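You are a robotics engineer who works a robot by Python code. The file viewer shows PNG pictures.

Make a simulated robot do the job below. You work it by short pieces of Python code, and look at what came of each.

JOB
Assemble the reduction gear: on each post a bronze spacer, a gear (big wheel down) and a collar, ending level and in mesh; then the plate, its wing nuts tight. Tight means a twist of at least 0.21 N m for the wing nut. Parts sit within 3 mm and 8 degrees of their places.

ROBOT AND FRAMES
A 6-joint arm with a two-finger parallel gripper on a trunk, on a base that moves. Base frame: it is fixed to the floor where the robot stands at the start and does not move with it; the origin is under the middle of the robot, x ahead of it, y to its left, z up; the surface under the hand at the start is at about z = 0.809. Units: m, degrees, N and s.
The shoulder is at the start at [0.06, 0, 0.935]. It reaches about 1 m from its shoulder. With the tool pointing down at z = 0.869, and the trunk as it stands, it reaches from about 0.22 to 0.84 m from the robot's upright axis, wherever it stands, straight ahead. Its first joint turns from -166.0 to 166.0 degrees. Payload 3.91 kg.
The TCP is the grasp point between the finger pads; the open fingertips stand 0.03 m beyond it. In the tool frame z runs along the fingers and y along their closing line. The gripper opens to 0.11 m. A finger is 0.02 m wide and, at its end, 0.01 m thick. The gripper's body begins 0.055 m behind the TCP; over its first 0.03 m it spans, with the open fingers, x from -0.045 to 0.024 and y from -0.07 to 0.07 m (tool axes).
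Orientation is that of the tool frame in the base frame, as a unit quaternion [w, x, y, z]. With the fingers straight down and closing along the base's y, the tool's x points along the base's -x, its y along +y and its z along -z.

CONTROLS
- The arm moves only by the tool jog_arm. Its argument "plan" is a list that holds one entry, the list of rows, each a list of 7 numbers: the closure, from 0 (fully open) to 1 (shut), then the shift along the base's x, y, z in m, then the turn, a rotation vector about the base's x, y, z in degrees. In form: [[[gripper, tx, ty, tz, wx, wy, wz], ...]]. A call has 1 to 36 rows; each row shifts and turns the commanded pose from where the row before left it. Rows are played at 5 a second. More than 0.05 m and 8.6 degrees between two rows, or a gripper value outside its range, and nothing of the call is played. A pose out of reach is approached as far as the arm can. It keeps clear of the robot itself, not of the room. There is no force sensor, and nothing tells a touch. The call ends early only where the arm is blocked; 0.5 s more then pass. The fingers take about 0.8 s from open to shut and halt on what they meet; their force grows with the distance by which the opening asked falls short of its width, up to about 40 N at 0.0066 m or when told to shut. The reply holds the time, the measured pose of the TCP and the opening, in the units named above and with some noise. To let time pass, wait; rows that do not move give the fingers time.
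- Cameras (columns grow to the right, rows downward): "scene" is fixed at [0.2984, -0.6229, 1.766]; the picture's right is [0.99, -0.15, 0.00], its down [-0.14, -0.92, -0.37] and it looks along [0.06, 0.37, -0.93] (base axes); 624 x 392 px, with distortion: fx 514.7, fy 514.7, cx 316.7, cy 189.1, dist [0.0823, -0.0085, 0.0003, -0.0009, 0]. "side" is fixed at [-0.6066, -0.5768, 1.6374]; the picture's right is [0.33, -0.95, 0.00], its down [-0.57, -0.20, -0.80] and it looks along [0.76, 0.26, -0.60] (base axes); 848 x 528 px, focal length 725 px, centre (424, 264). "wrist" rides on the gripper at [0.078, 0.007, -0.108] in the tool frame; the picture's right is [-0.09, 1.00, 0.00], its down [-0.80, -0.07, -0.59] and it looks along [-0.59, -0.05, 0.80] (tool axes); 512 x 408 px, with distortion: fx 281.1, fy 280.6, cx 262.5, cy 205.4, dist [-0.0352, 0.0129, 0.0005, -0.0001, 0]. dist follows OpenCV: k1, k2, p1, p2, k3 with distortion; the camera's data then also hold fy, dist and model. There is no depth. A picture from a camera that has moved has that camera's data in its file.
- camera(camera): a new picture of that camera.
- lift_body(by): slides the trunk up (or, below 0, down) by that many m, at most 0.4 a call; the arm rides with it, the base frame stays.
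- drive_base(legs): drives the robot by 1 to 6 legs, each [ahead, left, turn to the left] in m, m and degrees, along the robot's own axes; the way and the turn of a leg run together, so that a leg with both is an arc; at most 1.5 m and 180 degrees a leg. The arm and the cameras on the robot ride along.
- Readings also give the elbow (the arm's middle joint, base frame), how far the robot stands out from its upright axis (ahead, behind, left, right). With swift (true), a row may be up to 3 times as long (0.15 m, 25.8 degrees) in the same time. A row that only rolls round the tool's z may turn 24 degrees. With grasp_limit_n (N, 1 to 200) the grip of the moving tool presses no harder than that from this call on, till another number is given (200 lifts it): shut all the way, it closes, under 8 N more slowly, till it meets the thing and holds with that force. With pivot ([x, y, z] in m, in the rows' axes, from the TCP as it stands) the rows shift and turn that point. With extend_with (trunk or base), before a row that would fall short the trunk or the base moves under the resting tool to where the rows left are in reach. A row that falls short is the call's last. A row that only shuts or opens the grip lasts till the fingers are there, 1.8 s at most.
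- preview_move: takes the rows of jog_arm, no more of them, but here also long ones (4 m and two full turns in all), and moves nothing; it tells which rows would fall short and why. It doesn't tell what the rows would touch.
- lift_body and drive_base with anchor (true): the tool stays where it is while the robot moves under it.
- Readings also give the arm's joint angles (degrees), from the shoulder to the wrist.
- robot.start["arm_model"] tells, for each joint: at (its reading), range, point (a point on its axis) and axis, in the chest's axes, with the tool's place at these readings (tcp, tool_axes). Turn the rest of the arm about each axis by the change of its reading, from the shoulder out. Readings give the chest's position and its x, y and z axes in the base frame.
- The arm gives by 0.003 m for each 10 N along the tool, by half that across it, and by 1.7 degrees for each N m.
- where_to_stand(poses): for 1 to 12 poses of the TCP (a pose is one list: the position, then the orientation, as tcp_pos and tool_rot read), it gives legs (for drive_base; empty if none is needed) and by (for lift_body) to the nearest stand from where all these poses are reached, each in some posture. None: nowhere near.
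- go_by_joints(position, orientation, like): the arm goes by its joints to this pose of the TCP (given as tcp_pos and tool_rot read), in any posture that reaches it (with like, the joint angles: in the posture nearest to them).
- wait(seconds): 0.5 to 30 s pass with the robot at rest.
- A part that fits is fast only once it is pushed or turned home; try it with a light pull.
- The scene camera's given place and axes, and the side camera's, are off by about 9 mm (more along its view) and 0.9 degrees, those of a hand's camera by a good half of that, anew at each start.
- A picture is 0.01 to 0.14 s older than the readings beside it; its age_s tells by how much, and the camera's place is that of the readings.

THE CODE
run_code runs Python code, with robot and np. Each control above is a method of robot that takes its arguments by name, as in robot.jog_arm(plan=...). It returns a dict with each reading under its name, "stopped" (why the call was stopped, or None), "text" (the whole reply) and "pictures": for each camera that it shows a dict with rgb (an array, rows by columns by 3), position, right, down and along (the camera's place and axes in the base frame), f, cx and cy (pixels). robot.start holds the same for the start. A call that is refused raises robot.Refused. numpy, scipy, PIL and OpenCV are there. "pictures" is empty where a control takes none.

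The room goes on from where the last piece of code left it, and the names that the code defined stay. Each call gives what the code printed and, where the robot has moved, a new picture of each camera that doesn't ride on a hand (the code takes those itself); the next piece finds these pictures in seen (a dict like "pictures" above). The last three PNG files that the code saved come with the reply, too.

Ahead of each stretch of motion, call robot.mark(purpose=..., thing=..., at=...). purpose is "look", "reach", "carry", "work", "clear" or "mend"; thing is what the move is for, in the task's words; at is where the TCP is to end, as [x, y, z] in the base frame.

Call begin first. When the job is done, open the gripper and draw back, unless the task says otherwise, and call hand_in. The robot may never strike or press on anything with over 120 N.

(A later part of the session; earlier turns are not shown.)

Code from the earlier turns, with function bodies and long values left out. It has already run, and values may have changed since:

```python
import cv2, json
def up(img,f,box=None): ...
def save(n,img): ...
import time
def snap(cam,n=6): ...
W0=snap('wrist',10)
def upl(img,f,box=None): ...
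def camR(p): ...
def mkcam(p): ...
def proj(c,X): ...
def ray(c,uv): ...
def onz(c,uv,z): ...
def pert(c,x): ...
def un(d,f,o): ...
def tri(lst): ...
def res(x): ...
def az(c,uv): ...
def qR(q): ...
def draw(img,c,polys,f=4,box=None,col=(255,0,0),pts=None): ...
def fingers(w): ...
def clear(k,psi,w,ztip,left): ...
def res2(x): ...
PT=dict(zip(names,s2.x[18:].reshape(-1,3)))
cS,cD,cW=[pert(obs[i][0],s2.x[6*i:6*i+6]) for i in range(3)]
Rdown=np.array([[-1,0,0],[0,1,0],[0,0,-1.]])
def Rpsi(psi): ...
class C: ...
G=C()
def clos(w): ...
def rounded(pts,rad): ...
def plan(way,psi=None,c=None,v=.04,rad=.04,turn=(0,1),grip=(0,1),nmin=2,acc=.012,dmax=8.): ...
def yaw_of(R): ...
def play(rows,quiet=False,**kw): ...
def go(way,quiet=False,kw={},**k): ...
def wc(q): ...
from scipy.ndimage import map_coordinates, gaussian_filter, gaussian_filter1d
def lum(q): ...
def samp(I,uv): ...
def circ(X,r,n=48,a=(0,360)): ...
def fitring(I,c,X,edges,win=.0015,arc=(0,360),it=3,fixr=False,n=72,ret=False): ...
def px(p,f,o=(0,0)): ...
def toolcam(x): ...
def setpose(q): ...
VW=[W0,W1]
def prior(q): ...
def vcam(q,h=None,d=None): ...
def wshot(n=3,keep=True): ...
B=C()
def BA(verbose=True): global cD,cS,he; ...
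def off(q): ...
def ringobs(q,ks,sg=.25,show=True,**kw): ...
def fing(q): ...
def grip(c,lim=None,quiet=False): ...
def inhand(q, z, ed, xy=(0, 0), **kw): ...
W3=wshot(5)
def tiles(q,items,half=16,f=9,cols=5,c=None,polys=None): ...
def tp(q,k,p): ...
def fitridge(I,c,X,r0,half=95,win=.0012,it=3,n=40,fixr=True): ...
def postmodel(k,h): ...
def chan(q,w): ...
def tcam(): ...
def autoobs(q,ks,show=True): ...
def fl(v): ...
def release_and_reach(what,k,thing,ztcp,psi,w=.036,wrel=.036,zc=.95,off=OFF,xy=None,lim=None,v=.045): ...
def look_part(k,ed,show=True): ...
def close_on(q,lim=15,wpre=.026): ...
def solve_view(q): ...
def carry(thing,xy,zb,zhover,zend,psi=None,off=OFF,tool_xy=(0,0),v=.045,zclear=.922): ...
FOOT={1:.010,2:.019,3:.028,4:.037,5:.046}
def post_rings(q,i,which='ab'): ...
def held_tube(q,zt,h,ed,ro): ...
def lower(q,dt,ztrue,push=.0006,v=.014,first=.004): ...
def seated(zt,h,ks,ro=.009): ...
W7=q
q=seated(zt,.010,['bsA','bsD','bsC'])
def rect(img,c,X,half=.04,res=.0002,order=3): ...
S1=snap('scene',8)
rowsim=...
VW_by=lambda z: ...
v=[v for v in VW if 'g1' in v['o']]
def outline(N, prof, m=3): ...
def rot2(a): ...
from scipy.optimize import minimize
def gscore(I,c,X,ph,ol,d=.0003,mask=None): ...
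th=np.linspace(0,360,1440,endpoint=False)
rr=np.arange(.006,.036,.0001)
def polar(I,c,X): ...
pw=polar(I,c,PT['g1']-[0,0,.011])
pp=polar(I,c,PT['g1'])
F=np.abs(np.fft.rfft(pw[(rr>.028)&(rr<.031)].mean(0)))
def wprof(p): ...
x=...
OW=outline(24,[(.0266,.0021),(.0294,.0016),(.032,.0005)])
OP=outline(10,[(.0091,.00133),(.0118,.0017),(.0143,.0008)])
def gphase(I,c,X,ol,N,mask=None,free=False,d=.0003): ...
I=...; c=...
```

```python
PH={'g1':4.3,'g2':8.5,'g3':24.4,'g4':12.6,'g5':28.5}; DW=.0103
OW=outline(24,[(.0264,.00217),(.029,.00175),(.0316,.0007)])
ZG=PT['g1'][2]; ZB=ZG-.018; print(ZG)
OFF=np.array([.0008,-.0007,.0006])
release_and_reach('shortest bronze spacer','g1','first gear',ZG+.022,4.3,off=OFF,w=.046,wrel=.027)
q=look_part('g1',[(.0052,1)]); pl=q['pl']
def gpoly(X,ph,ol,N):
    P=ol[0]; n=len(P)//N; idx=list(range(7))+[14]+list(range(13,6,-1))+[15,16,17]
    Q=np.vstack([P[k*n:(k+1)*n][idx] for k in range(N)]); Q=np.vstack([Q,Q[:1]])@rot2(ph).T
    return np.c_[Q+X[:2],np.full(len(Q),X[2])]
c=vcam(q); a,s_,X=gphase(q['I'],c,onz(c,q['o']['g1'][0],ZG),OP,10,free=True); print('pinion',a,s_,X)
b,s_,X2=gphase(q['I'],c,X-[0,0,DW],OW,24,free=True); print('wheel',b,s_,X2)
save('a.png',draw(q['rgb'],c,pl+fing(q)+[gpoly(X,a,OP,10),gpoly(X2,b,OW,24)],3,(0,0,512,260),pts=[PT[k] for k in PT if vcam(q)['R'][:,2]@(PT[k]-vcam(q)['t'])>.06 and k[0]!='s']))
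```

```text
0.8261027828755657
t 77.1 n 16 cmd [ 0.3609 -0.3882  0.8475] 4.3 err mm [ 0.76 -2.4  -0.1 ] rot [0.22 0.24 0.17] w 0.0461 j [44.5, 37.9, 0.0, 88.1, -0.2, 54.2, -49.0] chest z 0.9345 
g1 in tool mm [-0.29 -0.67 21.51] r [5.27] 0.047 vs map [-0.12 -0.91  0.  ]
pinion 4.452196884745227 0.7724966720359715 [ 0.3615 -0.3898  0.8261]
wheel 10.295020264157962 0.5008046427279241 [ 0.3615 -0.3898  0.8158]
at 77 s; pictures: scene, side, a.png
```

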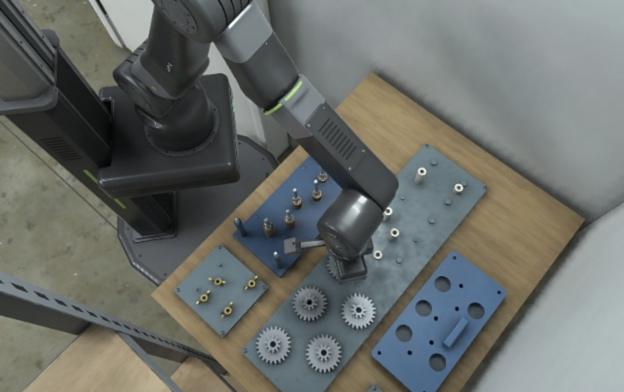

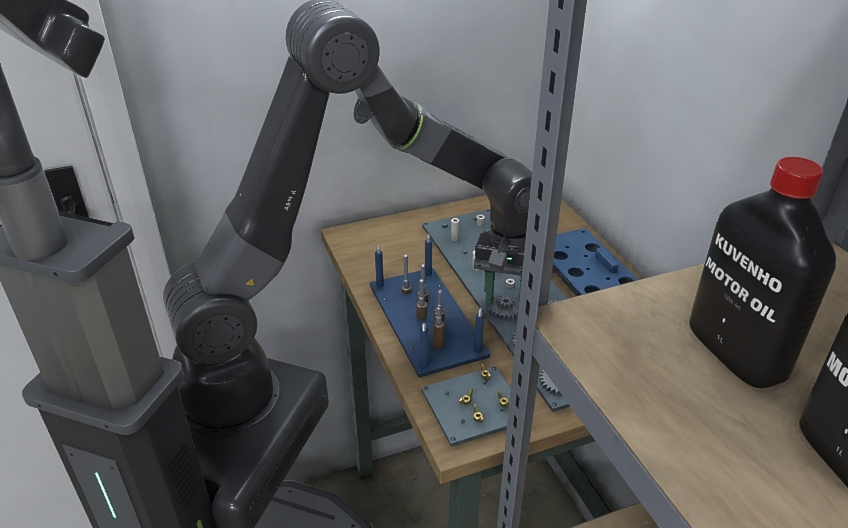

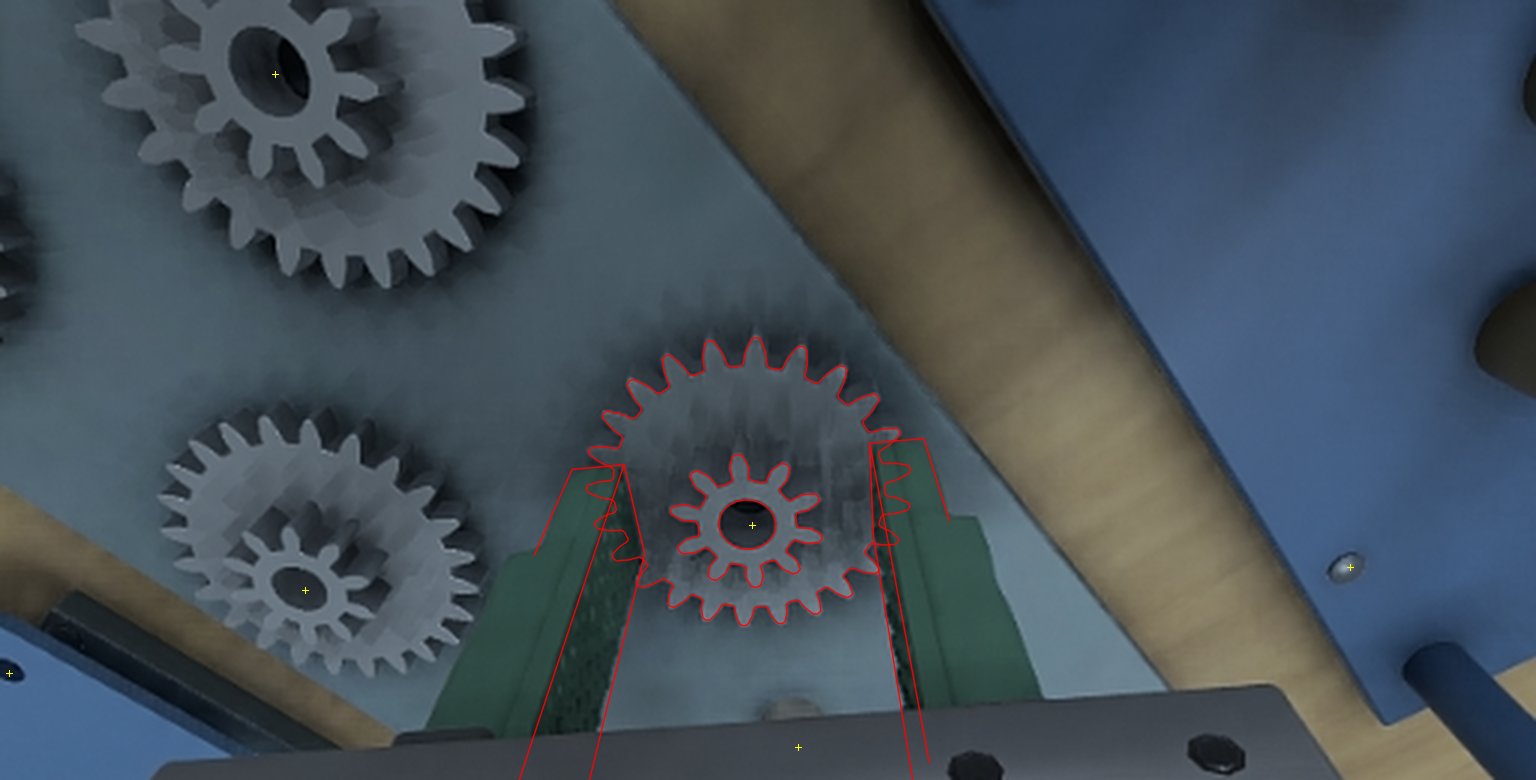

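```python
qg=q
pl=autoobs(q,['g2','g3','bsB'],True)
hov={}
for v_ in VW:
    for i in range(1,6):
        if np.linalg.norm(v_['cmd'][0][:2]-PT['P%d'%i][:2])<.004 and v_['cmd'][0][2]>.925: hov[i]=v_
for i,v_ in hov.items():
    c=vcam(v_)
    for nm,z,r0 in [('a',ZB+FOOT[i]-.0008,.0055),('b',ZB+FOOT[i]+.0168,.0041)]:
        X,r_,rms,ok=fitridge(v_['I'],c,np.r_[PT['P%d'%i][:2],z],r0,win=.0016); X,r_,rms,ok=fitridge(v_['I'],c,X,r0)
        PT[nm+str(i)]=X; v_['o'][nm+str(i)]=(proj(c,X),.3)
c=vcam(W7)
for i in (2,3,4,5):
    for nm,r0 in [('a',.0055),('b',.0041)]:
        X,r_,rms,ok=fitridge(W7['I'],c,PT[nm+str(i)],r0,win=.001,half=80); print(nm,i,np.round((X-PT[nm+str(i)])*1e3,2),round(rms,2),ok); W7['o'][nm+str(i)]=(proj(c,X),.45)
def extra(P,h):
    r=[]
    for i in range(1,6):
        for nm in 'ab': r+=list((P[nm+str(i)][:2]-P['P%d'%i][:2])/.00005)
    for nm in 'ab':
        z=np.array([P[nm+str(i)][2]-FOOT[i] for i in range(1,6)]); r+=list((z-z.mean())/.00015)
    d=np.array([np.linalg.norm(P['P%d'%i][:2]-P['P%d'%(i+1)][:2]) for i in range(1,5)]); r+=list((d-d.mean())/.00005)
    r+=list((P['A']+P['C']-P['B']-P['D'])[:2]/.0001); r.append((np.linalg.norm(P['A']-P['C'])-np.linalg.norm(P['B']-P['D']))/.0001)
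    return r
B.extra=extra
t0=time.time(); BA(); print(time.time()-t0)
for k in ['P1','P2','P3','P4','P5','a1','b1','A','B','C','D','g1','bsA']: print(k,PT[k])
print([round(np.linalg.norm(PT['P%d'%i]-PT['P%d'%(i+1)])*1e3,2) for i in range(1,5)])
ZG=PT['g1'][2]; ZB=ZG-.018
c=vcam(q); X=onz(c,q['o']['g1'][0],ZG); q['t']=c['Rt'].T@(X-c['pt']); print(q['t']); zt=c['pt'][2]-ZG
```

```text
g2 [5.29] 0.028 [-0.2  -0.71  0.  ]
g3 [5.27] 0.043 [-0.41 -0.87  0.  ]
bsB [4.05] 0.101 [ 0.08 -0.91  0.  ]
a 2 [ 0.01 -0.43  0.  ] 0.13 1.0
b 2 [-0.3  -0.87  0.  ] 0.05 1.0
a 3 [-0.24 -0.59  0.  ] 0.07 1.0
b 3 [-0.42 -0.87  0.  ] 0.04 1.0
a 4 [-0.28 -0.63  0.  ] 0.06 1.0
b 4 [-0.54 -1.17  0.  ] 0.05 1.0
a 5 [-0.25 -0.79  0.  ] 0.04 1.0
b 5 [-0.62 -1.18  0.  ] 0.05 1.0
cost 65.4 he [ 0.0066  0.0018 -0.0058 -0.0086 -0.0005  0.009 ] sd [0.0002 0.0002 0.0005 0.0012 0.0012 0.0011] cam [ 0.079   0.0138 -0.1138] fp [0.0095 0.0008]
 view rms 0.14 max 0.39 true-cmd [ 0.18 -0.43  0.54] -tcp [0.67 0.98 0.39] -cam [-0.05 -0.39 -0.28] rot-cmd [ 0.08 -0.09  0.21]
 view rms 0.20 max 0.36 true-cmd [ 1.28 -0.48  0.47] -tcp [-0.05  0.53 -0.68] -cam [ 0.33 -0.16 -0.46] rot-cmd [ 0.28  0.09 -0.06]
 view rms 0.12 max 0.23 true-cmd [ 0.62 -0.46  0.45] -tcp [-0.54  0.45  0.51] -cam [-0.06  0.62 -1.05] rot-cmd [ 0.19 -0.07 -0.03]
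 view rms 0.18 max 0.59 true-cmd [ 1.04 -0.69  0.43] -tcp [ 0.15  2.01 -0.56] -cam [ 0.36  0.02 -0.97] rot-cmd [-0.    0.02  0.14]
 view rms 0.08 max 0.12 true-cmd [ 1.16 -1.02  0.86] -tcp [-0.14  1.    1.07] -cam [-1.11  0.4  -0.19] rot-cmd [0.02 0.08 0.07]
 view rms 0.03 max 0.05 true-cmd [ 0.48 -0.2   0.12] -tcp [-0.28  2.2   0.22] -cam [ 0.12  0.42 -0.33] rot-cmd [0.1  0.12 0.17]
8.146612644195557
P1 [ 0.349  -0.2066  0.8907]
P2 [ 0.3314 -0.2452  0.8907]
P3 [ 0.2905 -0.2565  0.8908]
P4 [ 0.273  -0.2951  0.8906]
P5 [ 0.2321 -0.3065  0.8907]
a1 [ 0.349  -0.2066  0.818 ]
b1 [ 0.349  -0.2066  0.8359]
A [ 0.3503 -0.1543  0.8972]
B [ 0.4125 -0.2272  0.8972]
C [ 0.2424 -0.3725  0.8973]
D [ 0.1802 -0.2996  0.8973]
g1 [ 0.3617 -0.389   0.8261]
bsA [ 0.3146 -0.177   0.8092]
[np.float64(42.42), np.float64(42.43), np.float64(42.41), np.float64(42.41)]
[-0.0003 -0.0007  0.0216]
at 77 s; pictures: none, as the robot has not moved
```

```python
close_on(q,25,wpre=.034); assert .024<G.last['width']<.030
def held_gear(q,zt):
    c=vcam(q); tc=tcam()
    X,rs,rms=fitring(q['I'],tc,[0,0,-zt],[(.0052,1)],win=.002); X,rs,rms=fitring(q['I'],tc,X,[(.0052,1)])
    a,s1,Xp=gphase(q['I'],tc,X,OP,10,free=True,mask=lambda P:np.abs(P[:,1])<.012)
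    b,s2,Xw=gphase(q['I'],tc,X-[0,0,DW],OW,24,free=True,mask=lambda P:(P[:,0]<-.014)|(np.abs(P[:,1])<.008))
    print(' held bore',np.round(Rdown@X*1e3,2),np.round(rs*1e3,2),'pinion ph %.2f (%.2f)'%(a,s1),'wheel ph %.2f (%.2f)'%(b,s2),'wheel centre',np.round(Rdown@Xw*1e3,2))
    W_=lambda P:P@Rdown@c['Rt'].T+c['pt']
    return Rdown@X,a,b,[W_(circ(X,rs[0])),W_(gpoly(Xp,a,OP,10)),W_(gpoly(Xw,b,OW,24))]
q=wshot(2,False); held_gear(q,zt)
carry('first gear to the lowest post',PT['P1'][:2],zt+.018,.902,ZB+.028+zt,psi=40,off=OFF,tool_xy=(-.0003,0),zclear=.925)
q=wshot(4); pl=autoobs(q,['bsA','bsB','cd','cc','ce']); solve_view(q)
bore,pa,pb,p3=held_gear(q,zt)
c=vcam(q); print('post in tool',np.round(c['Rt'].T@(PT['P1']-c['pt'])*1e3,2))
save('a.png',draw(q['rgb'],vcam(q),pl+p3,3,(0,0,512,260),pts=[PT[k] for k in ['A','B','P2','P3','a1']]))
```

```text
t 79.3 n 2 cmd [ 0.3613 -0.3888  0.8475] 4.3 err mm [ 0.08 -0.96  0.1 ] rot [ 0.35 -0.1   0.17] w 0.0277 j [44.8, 38.0, 0.0, 87.8, 0.3, 54.3, -49.4] chest z 0.9345 
 held bore [-0.04 -0.07 21.56] [5.29] pinion ph 0.13 (0.69) wheel ph 6.00 (0.75) wheel centre [ 0.05 -0.1  31.86]
t 82.1 n 11 cmd [ 0.348  -0.2061  0.941 ] 40.0 err mm [ 1.25 -0.11  1.34] rot [ 0.22  0.08 -0.01] w 0.0277 j [24.9, 14.1, 0.0, 104.5, 0.2, 61.4, -65.0] chest z 0.9348 
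bsA [4.24] 0.084 [-0.05 -0.21  0.  ]
bsB [4.08] 0.085 [ 0.17 -0.43  0.  ]
cd [4.   7.97] 0.11 [ 0.35 -0.32  0.  ]
cc [4.02 7.94] 0.131 [ 0.43 -0.27  0.  ]
ce [4.04 7.89] 0.127 [ 0.35 -0.42  0.  ]
view rms 0.07 true-cmd [1.11 0.56 1.05] -tcp [-0.14  0.67 -0.29] rot [ 0.2  -0.03 -0.11]
 held bore [-0.05 -0.08 21.56] [5.27] pinion ph 0.15 (0.54) wheel ph 6.87 (0.48) wheel centre [ 0.05  0.41 31.86]
post in tool [ 0.89 -0.89 51.34]
at 82 s; pictures: scene, side, a.png
```

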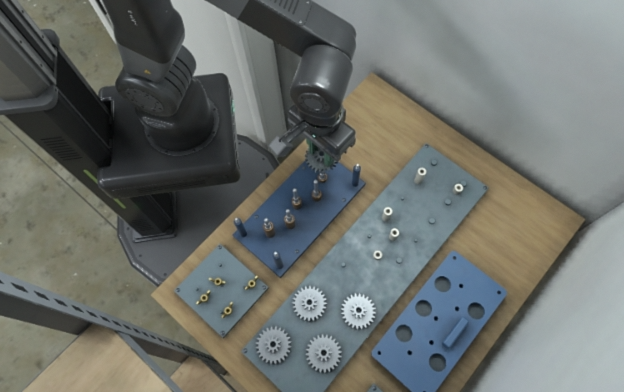

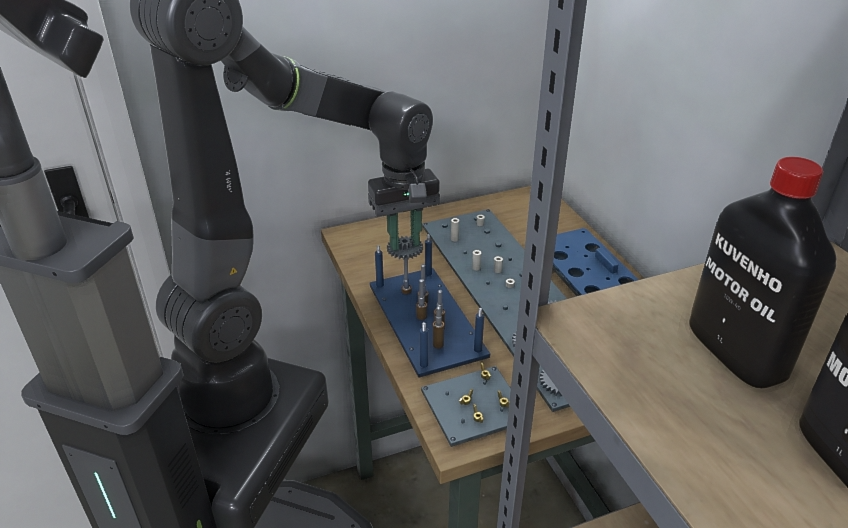

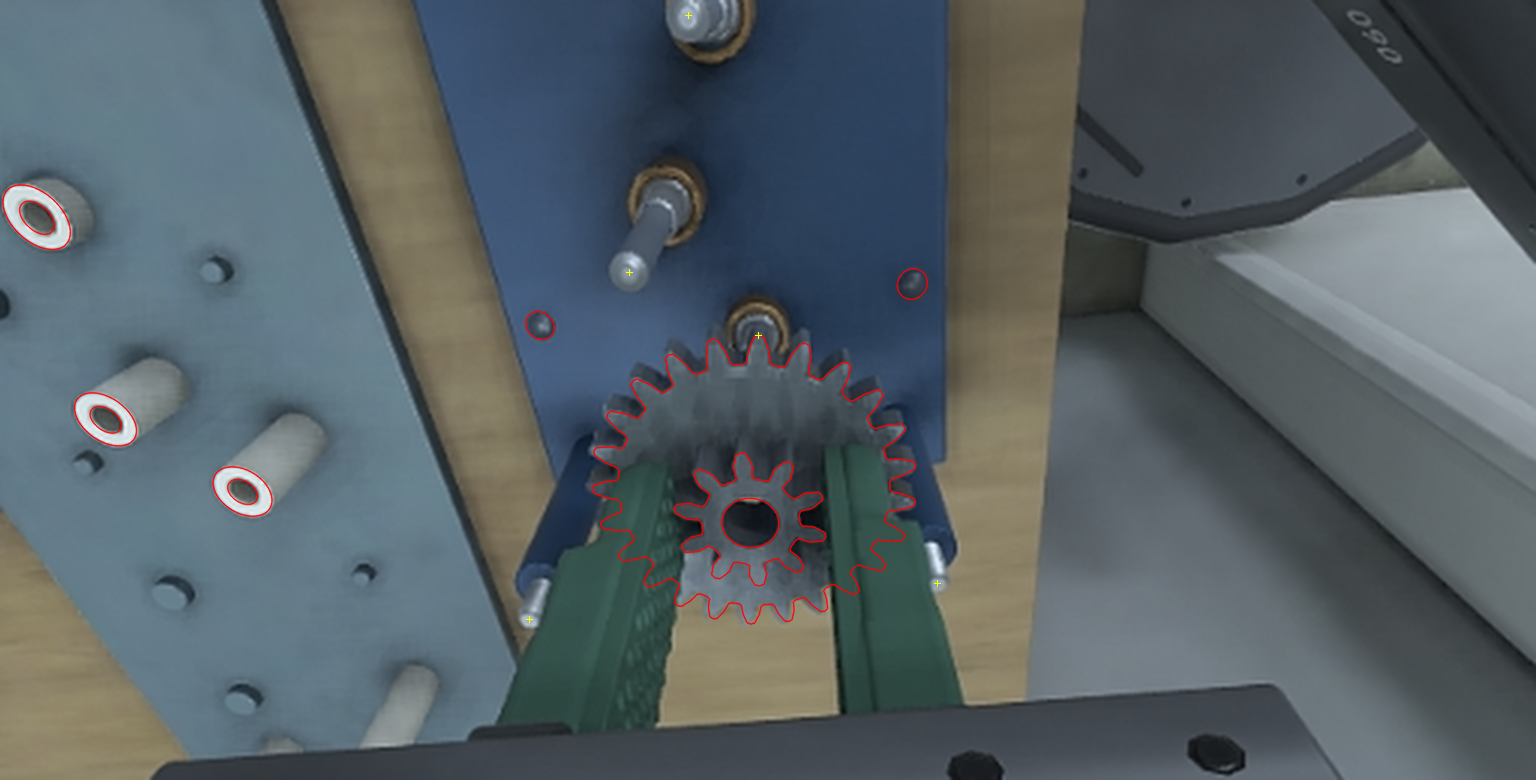

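```python
q['o']['P2']=(px((628,272),3),.6); q['o']['P3']=(px((688,18),3),.6); q['o']['B']=(px((529,620),3),.6); q['o']['A']=(px((938,583),3),.6); solve_view(q)
ZA=.8083
qh=q; c=vcam(q); dt=c['Rt'].T@(PT['P1']-c['pt'])-bore; print(dt)
lower(qh,dt,ZA+.028+zt,push=.0005,v=.012)
q=wshot(3,False); pl=autoobs(q,['bsA','bsB','cd','cc','ce']); solve_view(q)
bore,pa,pb,p3=held_gear(q,zt); c=vcam(q)
print('gear bottom above spacer top mm',round((c['pt'][2]-zt-.018-ZA-.010)*1e3,2),'post in tool',np.round(c['Rt'].T@(PT['P1']-c['pt'])*1e3,2))
save('a.png',draw(q['rgb'],vcam(q),pl+p3,3,(0,0,512,260),pts=[PT[k] for k in ['A','B','P2','P3']]))
```

```text
view rms 0.22 true-cmd [1.   0.54 1.06] -tcp [-0.25  0.65 -0.28] rot [ 0.21 -0.06 -0.1 ]
[ 0.0009 -0.0009  0.0298]
t 84.3 n 10 cmd [ 0.3478 -0.2073  0.8566] 40.0 err mm [1.36 0.11 2.04] rot [ 0.19 -0.18 -0.01] w 0.0277 j [25.3, 23.3, 0.0, 110.6, 0.3, 46.1, -65.4] chest z 0.9349 
bsA [4.11] 0.057 [-0.43 -0.69  0.  ]
bsB [4.06] 0.076 [-0.48 -0.51  0.  ]
cc [3.92 7.88] 0.127 [-0.88  0.01  0.  ]
view rms 0.11 true-cmd [1.14 0.56 1.8 ] -tcp [-0.22  0.45 -0.24] rot [ 0.19 -0.1  -0.16]
 held bore [ 0.28  0.08 21.56] [5.37] pinion ph 0.71 (0.31) wheel ph 5.83 (0.69) wheel centre [ 0.11 -0.07 31.86]
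gear bottom above spacer top mm 0.5 post in tool [ -0.21   0.16 -32.32]
at 84 s; pictures: scene, side, a.png
```

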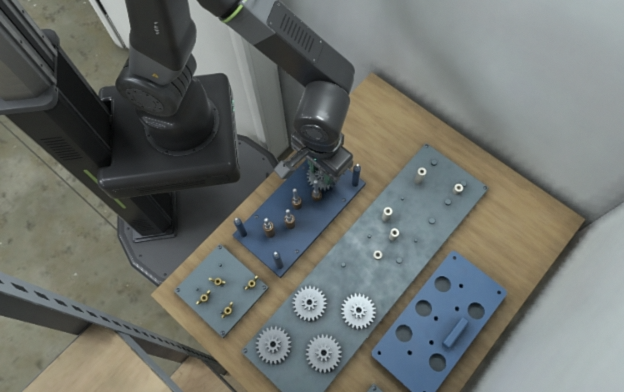

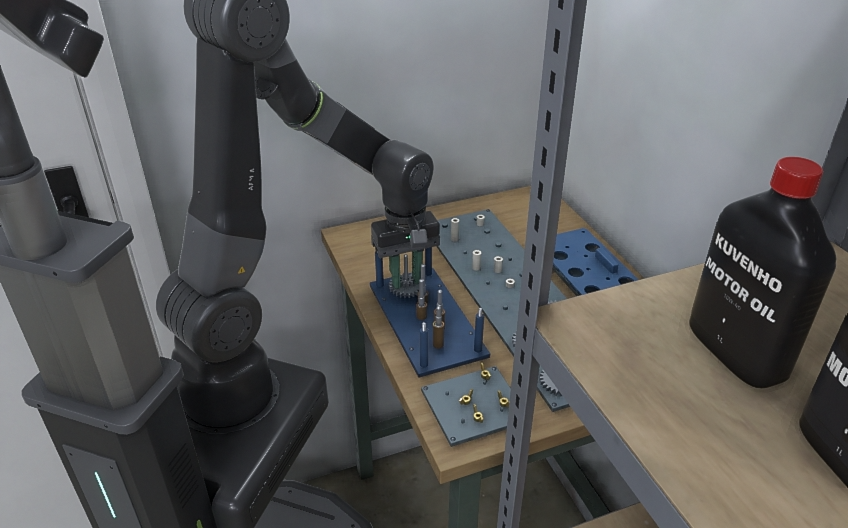

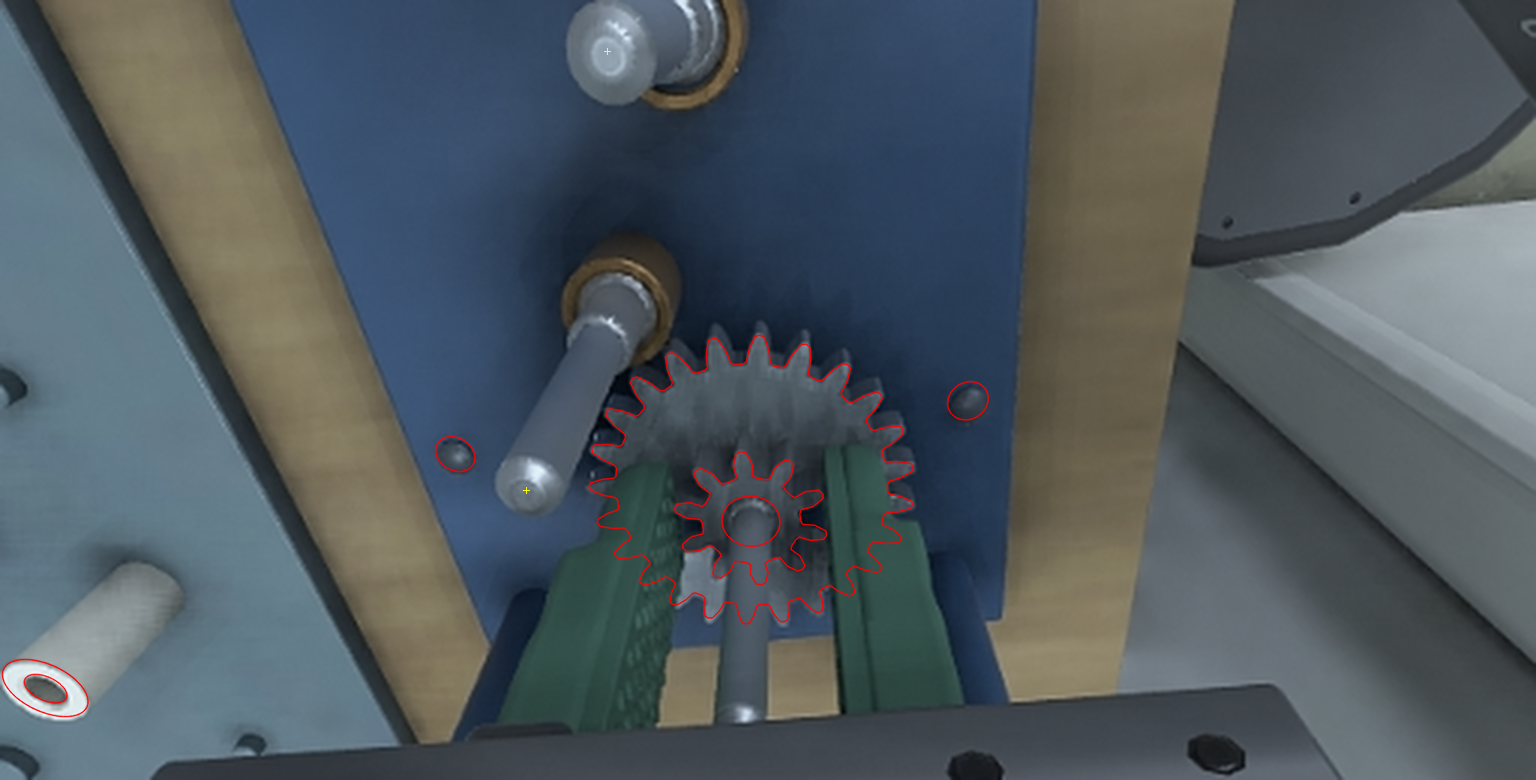

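```python
def release_gear(i,ks,wrel=.040):
    robot.mark(purpose='clear',thing='gear %d'%i,at=fl([*G.p[:2],.95]))
    grip(clos(wrel),quiet=True)
    q=wshot(3,False); pl=autoobs(q,ks,False)
    if q['o']: solve_view(q)
    c=vcam(q); X=np.r_[PT['P%d'%i][:2],ZA+FOOT[i]+.018]; R=rot2(-G.psi)
    b,s2,Xw=gphase(q['I'],c,X-[0,0,DW],OW,24,free=True,mask=lambda P:((P@R.T)[:,0]<-.014))
    a,s1=gphase(q['I'],c,Xw+[0,0,DW],OP,10,mask=lambda P:((P@R.T)[:,0]<.004))
    a2=a+((b-a+1.5)%3-1.5)
    print('gear',i,'wheel %.2f (%.2f) pinion %.2f (%.2f) -> %.2f'%(b,s2,a,s1,a2),'centre off',np.round((Xw-X)[:2]*1e3,2))
    save('b.png',draw(q['rgb'],c,pl+[gpoly(Xw,b,OW,24),gpoly(Xw+[0,0,DW],a2,OP,10)],3,(0,0,512,260)))
    return a2,b
def reach(k,thing,ztcp,psi,w,off=None,xy=None,zt=.975,v=.045):
    off=OFF if off is None else off
    t=np.r_[PT[k][:2] if xy is None else xy,ztcp]-off
    robot.mark(purpose='reach',thing=thing,at=fl(t))
    way=[np.r_[G.p[:2],zt],np.r_[t[:2],zt],t]
    L1=zt-G.p[2]; L2=np.linalg.norm(t[:2]-G.p[:2]); L3=zt-t[2]; L=L1+L2+L3-.03
    return go(way,psi=psi,c=clos(w),rad=[.04,.05],v=v,turn=(max(0,L1-.025)/L,(L1+L2+.01)/L),grip=(max(0,L1-.02)/L,(L1+L2-.02)/L))
def look_gear(k,others):
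    q=look_part(k,[(.0052,1)]); pl=q['pl']+autoobs(q,others,False); solve_view(q)
    c=vcam(q); X=onz(c,q['o'][k][0],ZG); q['t']=c['Rt'].T@(X-c['pt'])
    a,s_,X=gphase(q['I'],c,X,OP,10,free=True); b,s2,X2=gphase(q['I'],c,X-[0,0,DW],OW,24,free=True); print('pinion %.2f %.2f wheel %.2f %.2f'%(a,s_,b,s2),'t',np.round(q['t']*1e3,2))
    save('a.png',draw(q['rgb'],c,pl+fing(q)+[gpoly(X,a,OP,10),gpoly(X2,b,OW,24)],3,(0,0,512,260),pts=[PT[j] for j in PT if c['R'][:,2]@(PT[j]-c['t'])>.06 and j[0] not in 'sab']))
    return q,c['pt'][2]-ZG
def mesh_phase(i,pin):
    d=PT['P%d'%i]-PT['P%d'%(i-1)]; al=np.degrees(np.arctan2(d[1],d[0])); dp=(pin-al+18)%36-18
    return (al+180-dp*10/24+7.5)%15
GP={}
GP[1]=release_gear(1,['bsA','bsB','cc'])
reach('g2','second gear',ZG+.022,44.5,.046)
q,zt=look_gear('g2',['g4','g5','g3','ts3'])
print(mesh_phase(2,GP[1][0]))
```

```text
view rms 0.05 true-cmd [ 0.48 -0.61  1.27] -tcp [ 0.12  0.28 -0.96] rot [ 0.14 -0.07 -0.13]
gear 1 wheel 0.86 (0.79) pinion 4.25 (0.70) -> 3.86 centre off [0.22 0.37]
t 88.6 n 15 cmd [ 0.2879 -0.4506  0.8475] 44.5 err mm [ 0.7  -1.22  0.74] rot [0.11 0.04 0.02] w 0.0454 j [55.7, 39.2, 0.0, 85.4, -0.1, 55.4, -100.1] chest z 0.9346 
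g2 in tool mm [-0.14 -0.15 21.77] r [5.26] 0.035 vs map [-0.27  0.29  0.  ]
view rms 0.02 true-cmd [ 0.58 -0.74  0.43] -tcp [-0.12  0.48 -0.31] rot [ 0.14  0.05 -0.08]
pinion 7.46 0.37 wheel 5.55 0.66 t [-0.18 -0.16 21.83]
8.791910407135987
at 89 s; pictures: scene, side, b.png, a.png
```

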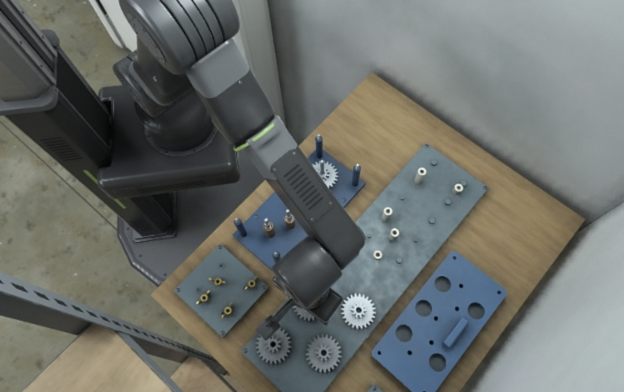

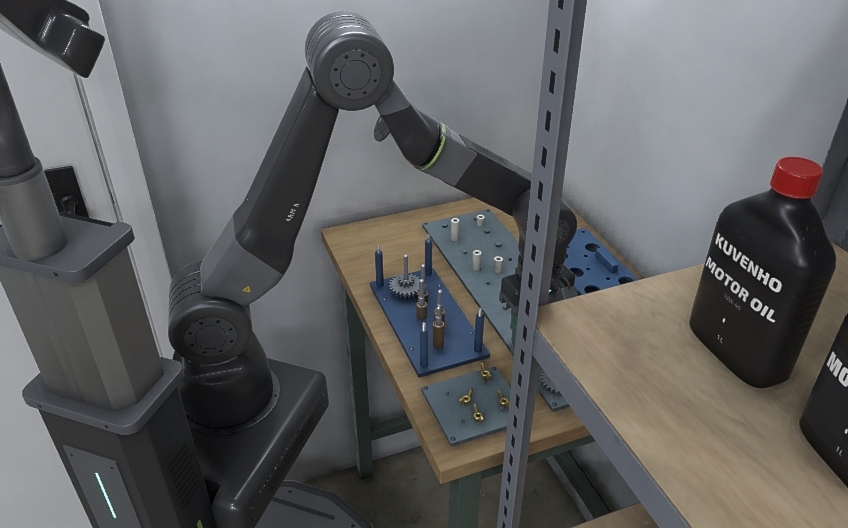

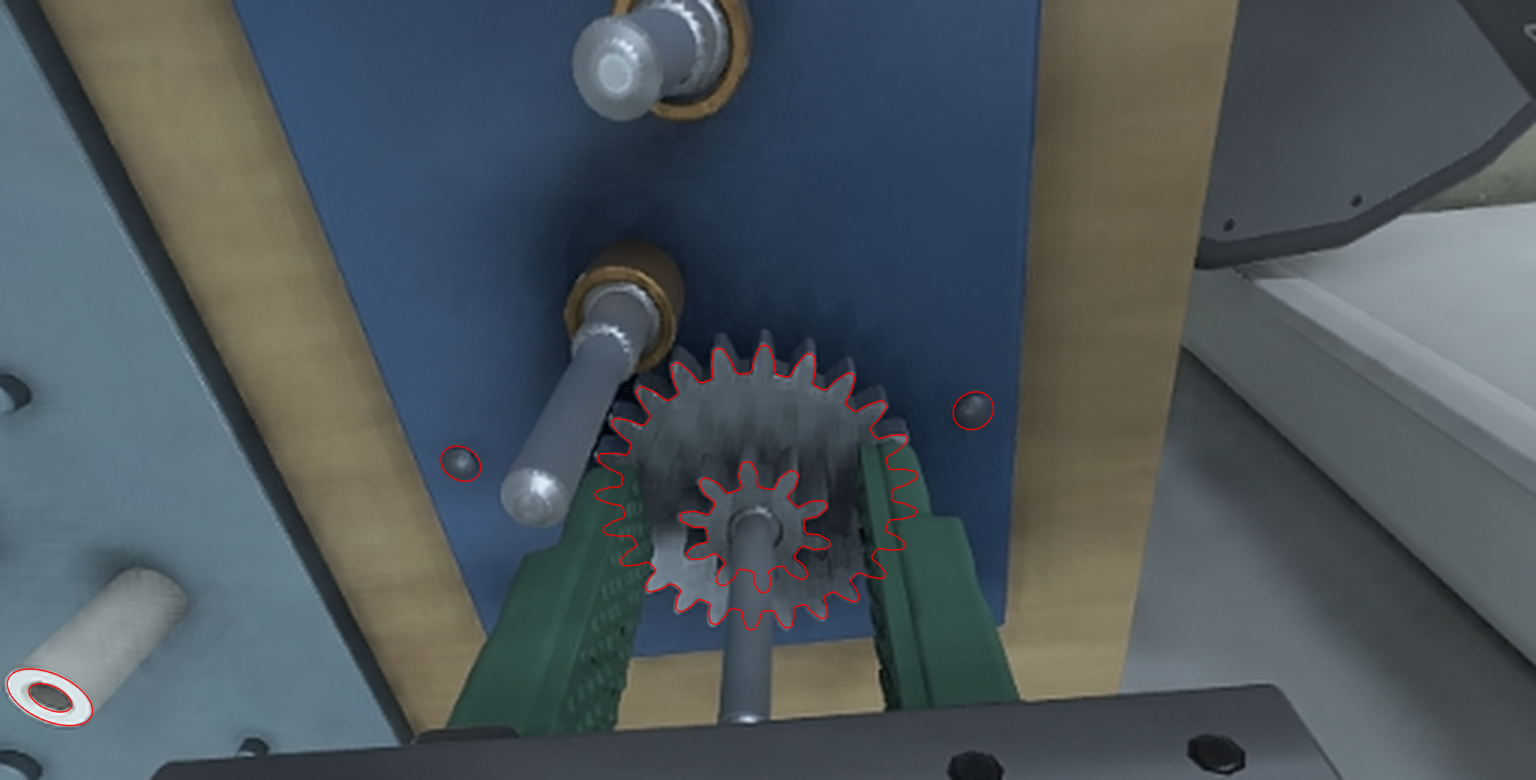

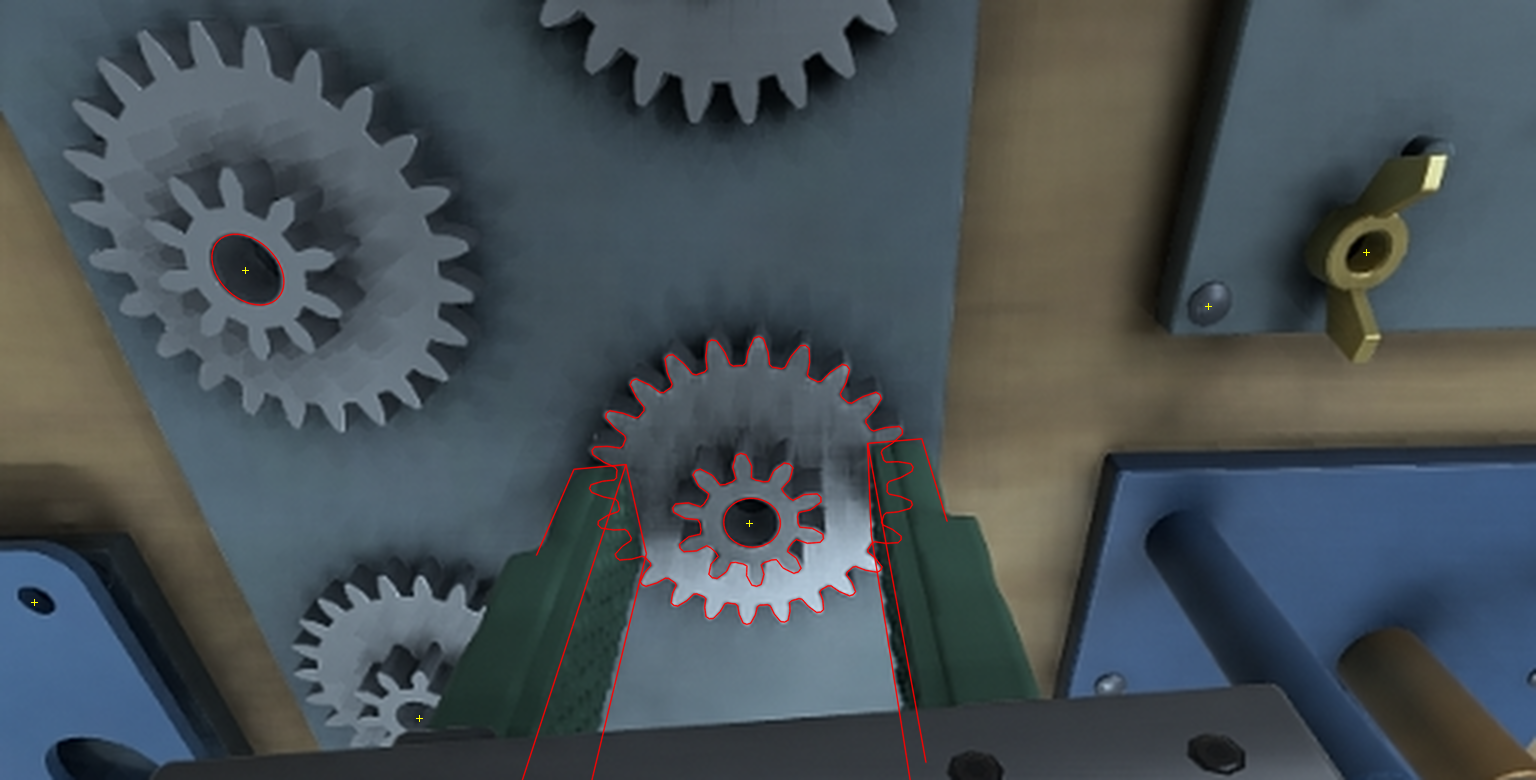

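```python
q['o']['ns2']=(px((1209,303),3),.4); autoobs(q,['hD','ns2'])
def pick_and_carry_gear(q,zt,i,name,near=40,ks=()):
    close_on(q,25,wpre=.034); assert .024<G.last['width']<.030
    q=wshot(3,False); bore,pa,pb,_=held_gear(q,zt)
    want=mesh_phase(i,GP[i-1][0]); psi=near+((want-pb-near+7.5)%15-7.5); print('want wheel',want,'psi',psi)
    carry(name,PT['P%d'%i][:2],zt+.018,.902,ZA+FOOT[i]+.018+zt,psi=psi,off=OFF,tool_xy=bore[:2],zclear=.925)
    q=wshot(4); pl=autoobs(q,ks); solve_view(q)
    bore2,pa2,pb2,p3=held_gear(q,zt); c=vcam(q)
    print('post in tool',np.round(c['Rt'].T@(PT['P%d'%i]-c['pt'])*1e3,2),'wheel phase error',round((yaw_of(c['Rt'])+pb-want+7.5)%15-7.5,2))
    save('a.png',draw(q['rgb'],c,pl+p3,3,(0,0,512,260),pts=[PT[k] for k in ['A','B','C','D','P1','P2','P3','P4','P5'] if c['R'][:,2]@(PT[k]-c['t'])>.05]))
    return q,bore2,pb,want
q,bore,pb,want=pick_and_carry_gear(q,zt,2,'second gear to the second post',near=43,ks=['bsA','bsB','cd','cc','ce'])
```

```text
hD [3.43] 0.054 [-0.68  0.21  0.  ]
ns2 [4.06] 0.04 [-0.34 -0.21  0.  ]
t 89.9 n 1 cmd [ 0.2879 -0.4506  0.8475] 44.5 err mm [ 1.   -1.52  0.94] rot [ 0.17  0.19 -0.09] w 0.0276 j [55.8, 39.3, 0.0, 85.2, -0.1, 55.7, -100.2] chest z 0.9346 
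 held bore [ 0.17  0.02 21.83] [5.27] pinion ph 2.60 (0.36) wheel ph 5.98 (0.87) wheel centre [ 0.15 -0.03 32.13]
want wheel 8.791910407135987 psi 47.807152828494466
t 92.4 n 11 cmd [ 0.3308 -0.2444  0.9412] 47.81 err mm [-0.07  0.01  2.07] rot [ 0.21  0.09 -0.27] w 0.0275 j [31.8, 15.4, 0.0, 102.9, 0.1, 61.7, -79.5] chest z 0.9352 
bsA [4.25] 0.054 [-0.32  0.21  0.  ]
bsB [4.14] 0.124 [0.9  0.39 0.  ]
cd [4.23 7.95] 0.118 [0.12 0.03 0.  ]
cc [3.99 8.01] 0.127 [-0.11  0.18  0.  ]
ce [4.05 8.  ] 0.099 [-0.07  0.03  0.  ]
view rms 0.31 true-cmd [ 0.56 -0.24  0.99] -tcp [ 0.64 -0.26 -1.08] rot [ 0.15  0.02 -0.22]
 held bore [ 0.16  0.02 21.83] [5.27] pinion ph 0.12 (0.59) wheel ph 6.13 (0.59) wheel centre [ 0.19  0.04 32.13]
post in tool [ 0.44 -0.57 51.54] wheel phase error -0.22
at 92 s; pictures: scene, side, a.png
```

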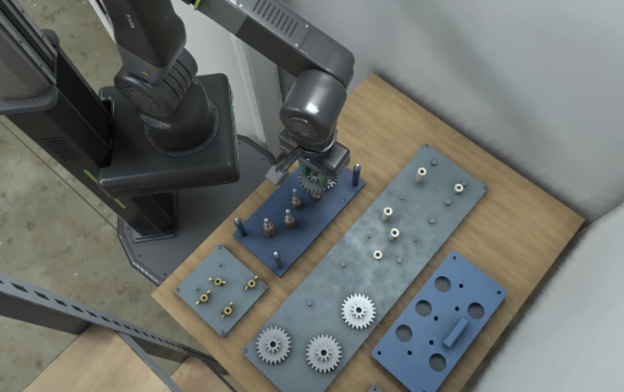

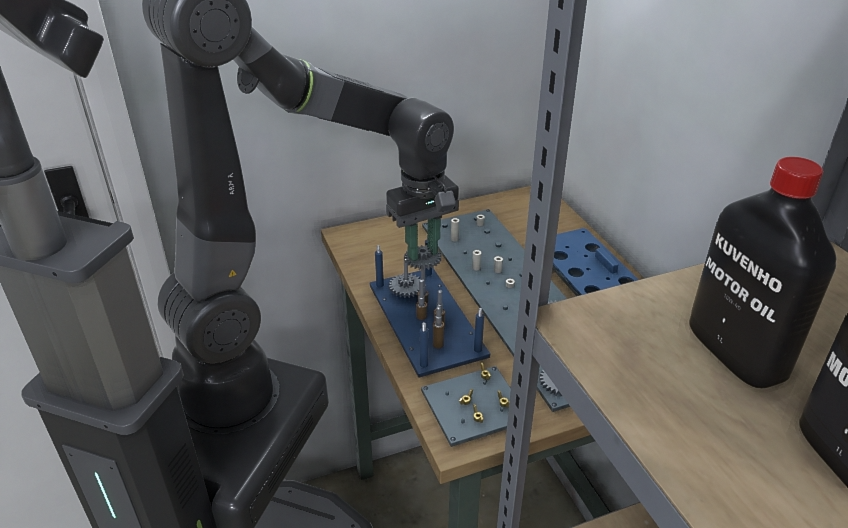

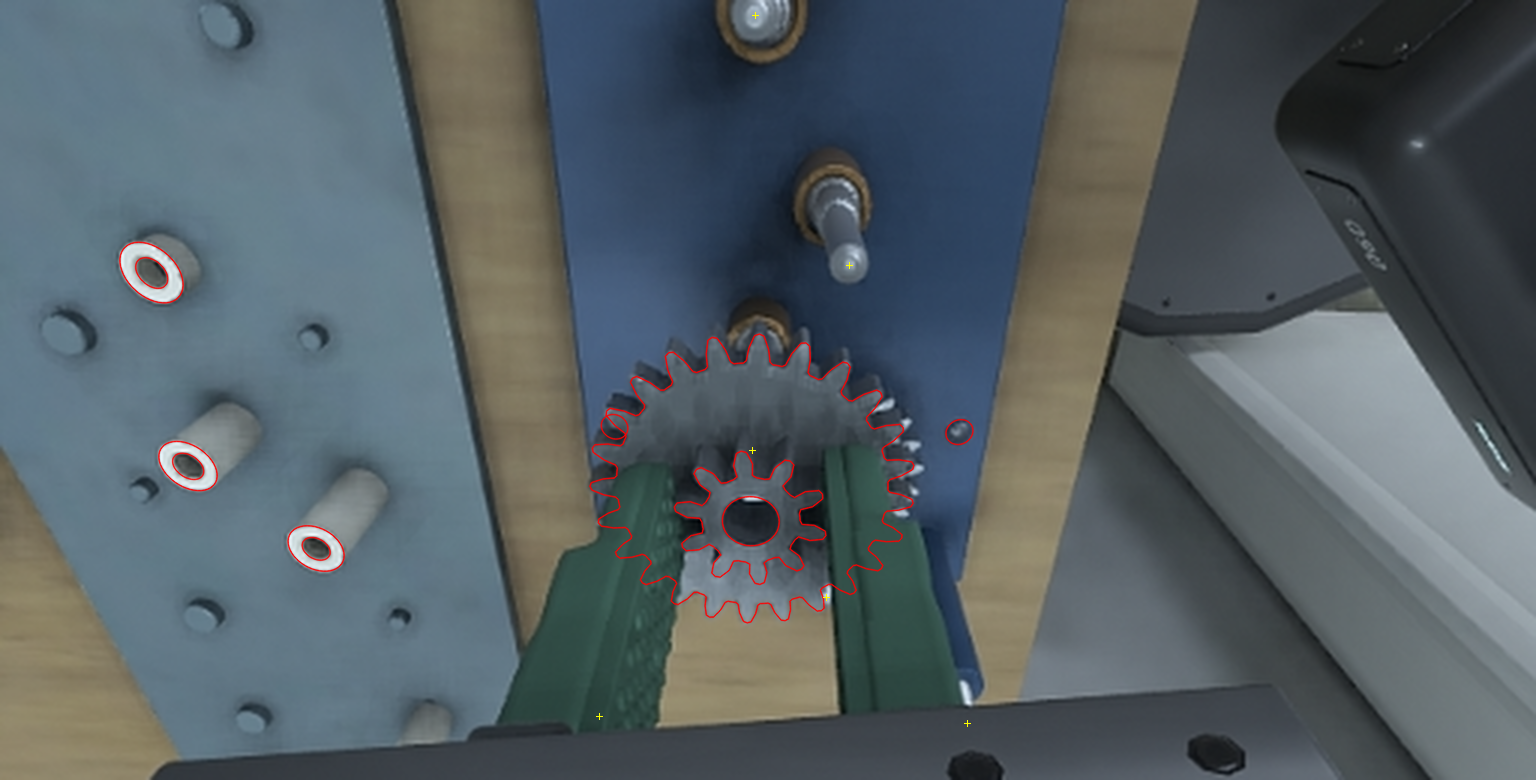

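```python
q['o'].pop('bsB'); q['o']['P3']=(px((849,265),3),.6); q['o']['P4']=(px((753,17),3),.6); solve_view(q)
def gear_state(i,zt,ks):
    q=wshot(3,False); pl=autoobs(q,ks,False); solve_view(q); c=vcam(q)
    R=rot2(0); b,s2,Xw=gphase(q['I'],tcam(),np.array([0,0,-zt-DW]),OW,24,free=True,mask=lambda P:(P[:,0]<-.014)|(np.abs(P[:,1])<.008))
    h=(c['pt'][2]-zt-.018-ZA-FOOT[i])*1e3
    print('wheel in hand ph %.2f (%.2f)'%(b,s2),np.round(Rdown@Xw*1e3,2),'bottom above spacer mm %.2f'%h,'post in tool',np.round(c['Rt'].T@(PT['P%d'%i]-c['pt'])*1e3,2))
    W_=lambda P:P@Rdown@c['Rt'].T+c['pt']
    save('a.png',draw(q['rgb'],c,pl+[W_(gpoly(Xw,b,OW,24))],3,(0,0,512,260),pts=[PT[k] for k in ['A','B','C','D','P1','P2','P3','P4','P5'] if c['R'][:,2]@(PT[k]-c['t'])>.04]))
    return q,h
qh=q; c=vcam(q); dt=c['Rt'].T@(PT['P2']-c['pt'])-bore; print(dt)
lower(qh,dt,ZA+.019+.018+zt+.006,push=0,v=.012)
q,h=gear_state(2,zt,['bsA','ce','cd'])
```

```text
view rms 0.23 true-cmd [ 0.48 -0.24  1.05] -tcp [ 0.56 -0.25 -1.02] rot [ 0.17 -0.01 -0.24]
[ 0.0003 -0.0006  0.0298]
t 94.5 n 9 cmd [ 0.3311 -0.245   0.8723] 47.81 err mm [ 1.14 -0.27  1.17] rot [ 0.21  0.09 -0.27] w 0.0275 j [31.9, 22.6, 0.0, 108.1, 0.1, 49.3, -79.6] chest z 0.9352 
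view rms 0.02 true-cmd [ 0.39 -0.18  0.76] -tcp [-0.74  0.08 -0.41] rot [ 0.16  0.06 -0.21]
wheel in hand ph 6.01 (0.62) [ 0.15 -0.05 32.13] bottom above spacer mm 5.96 post in tool [ -0.     0.05 -17.58]
at 95 s; pictures: scene, side, a.png
```

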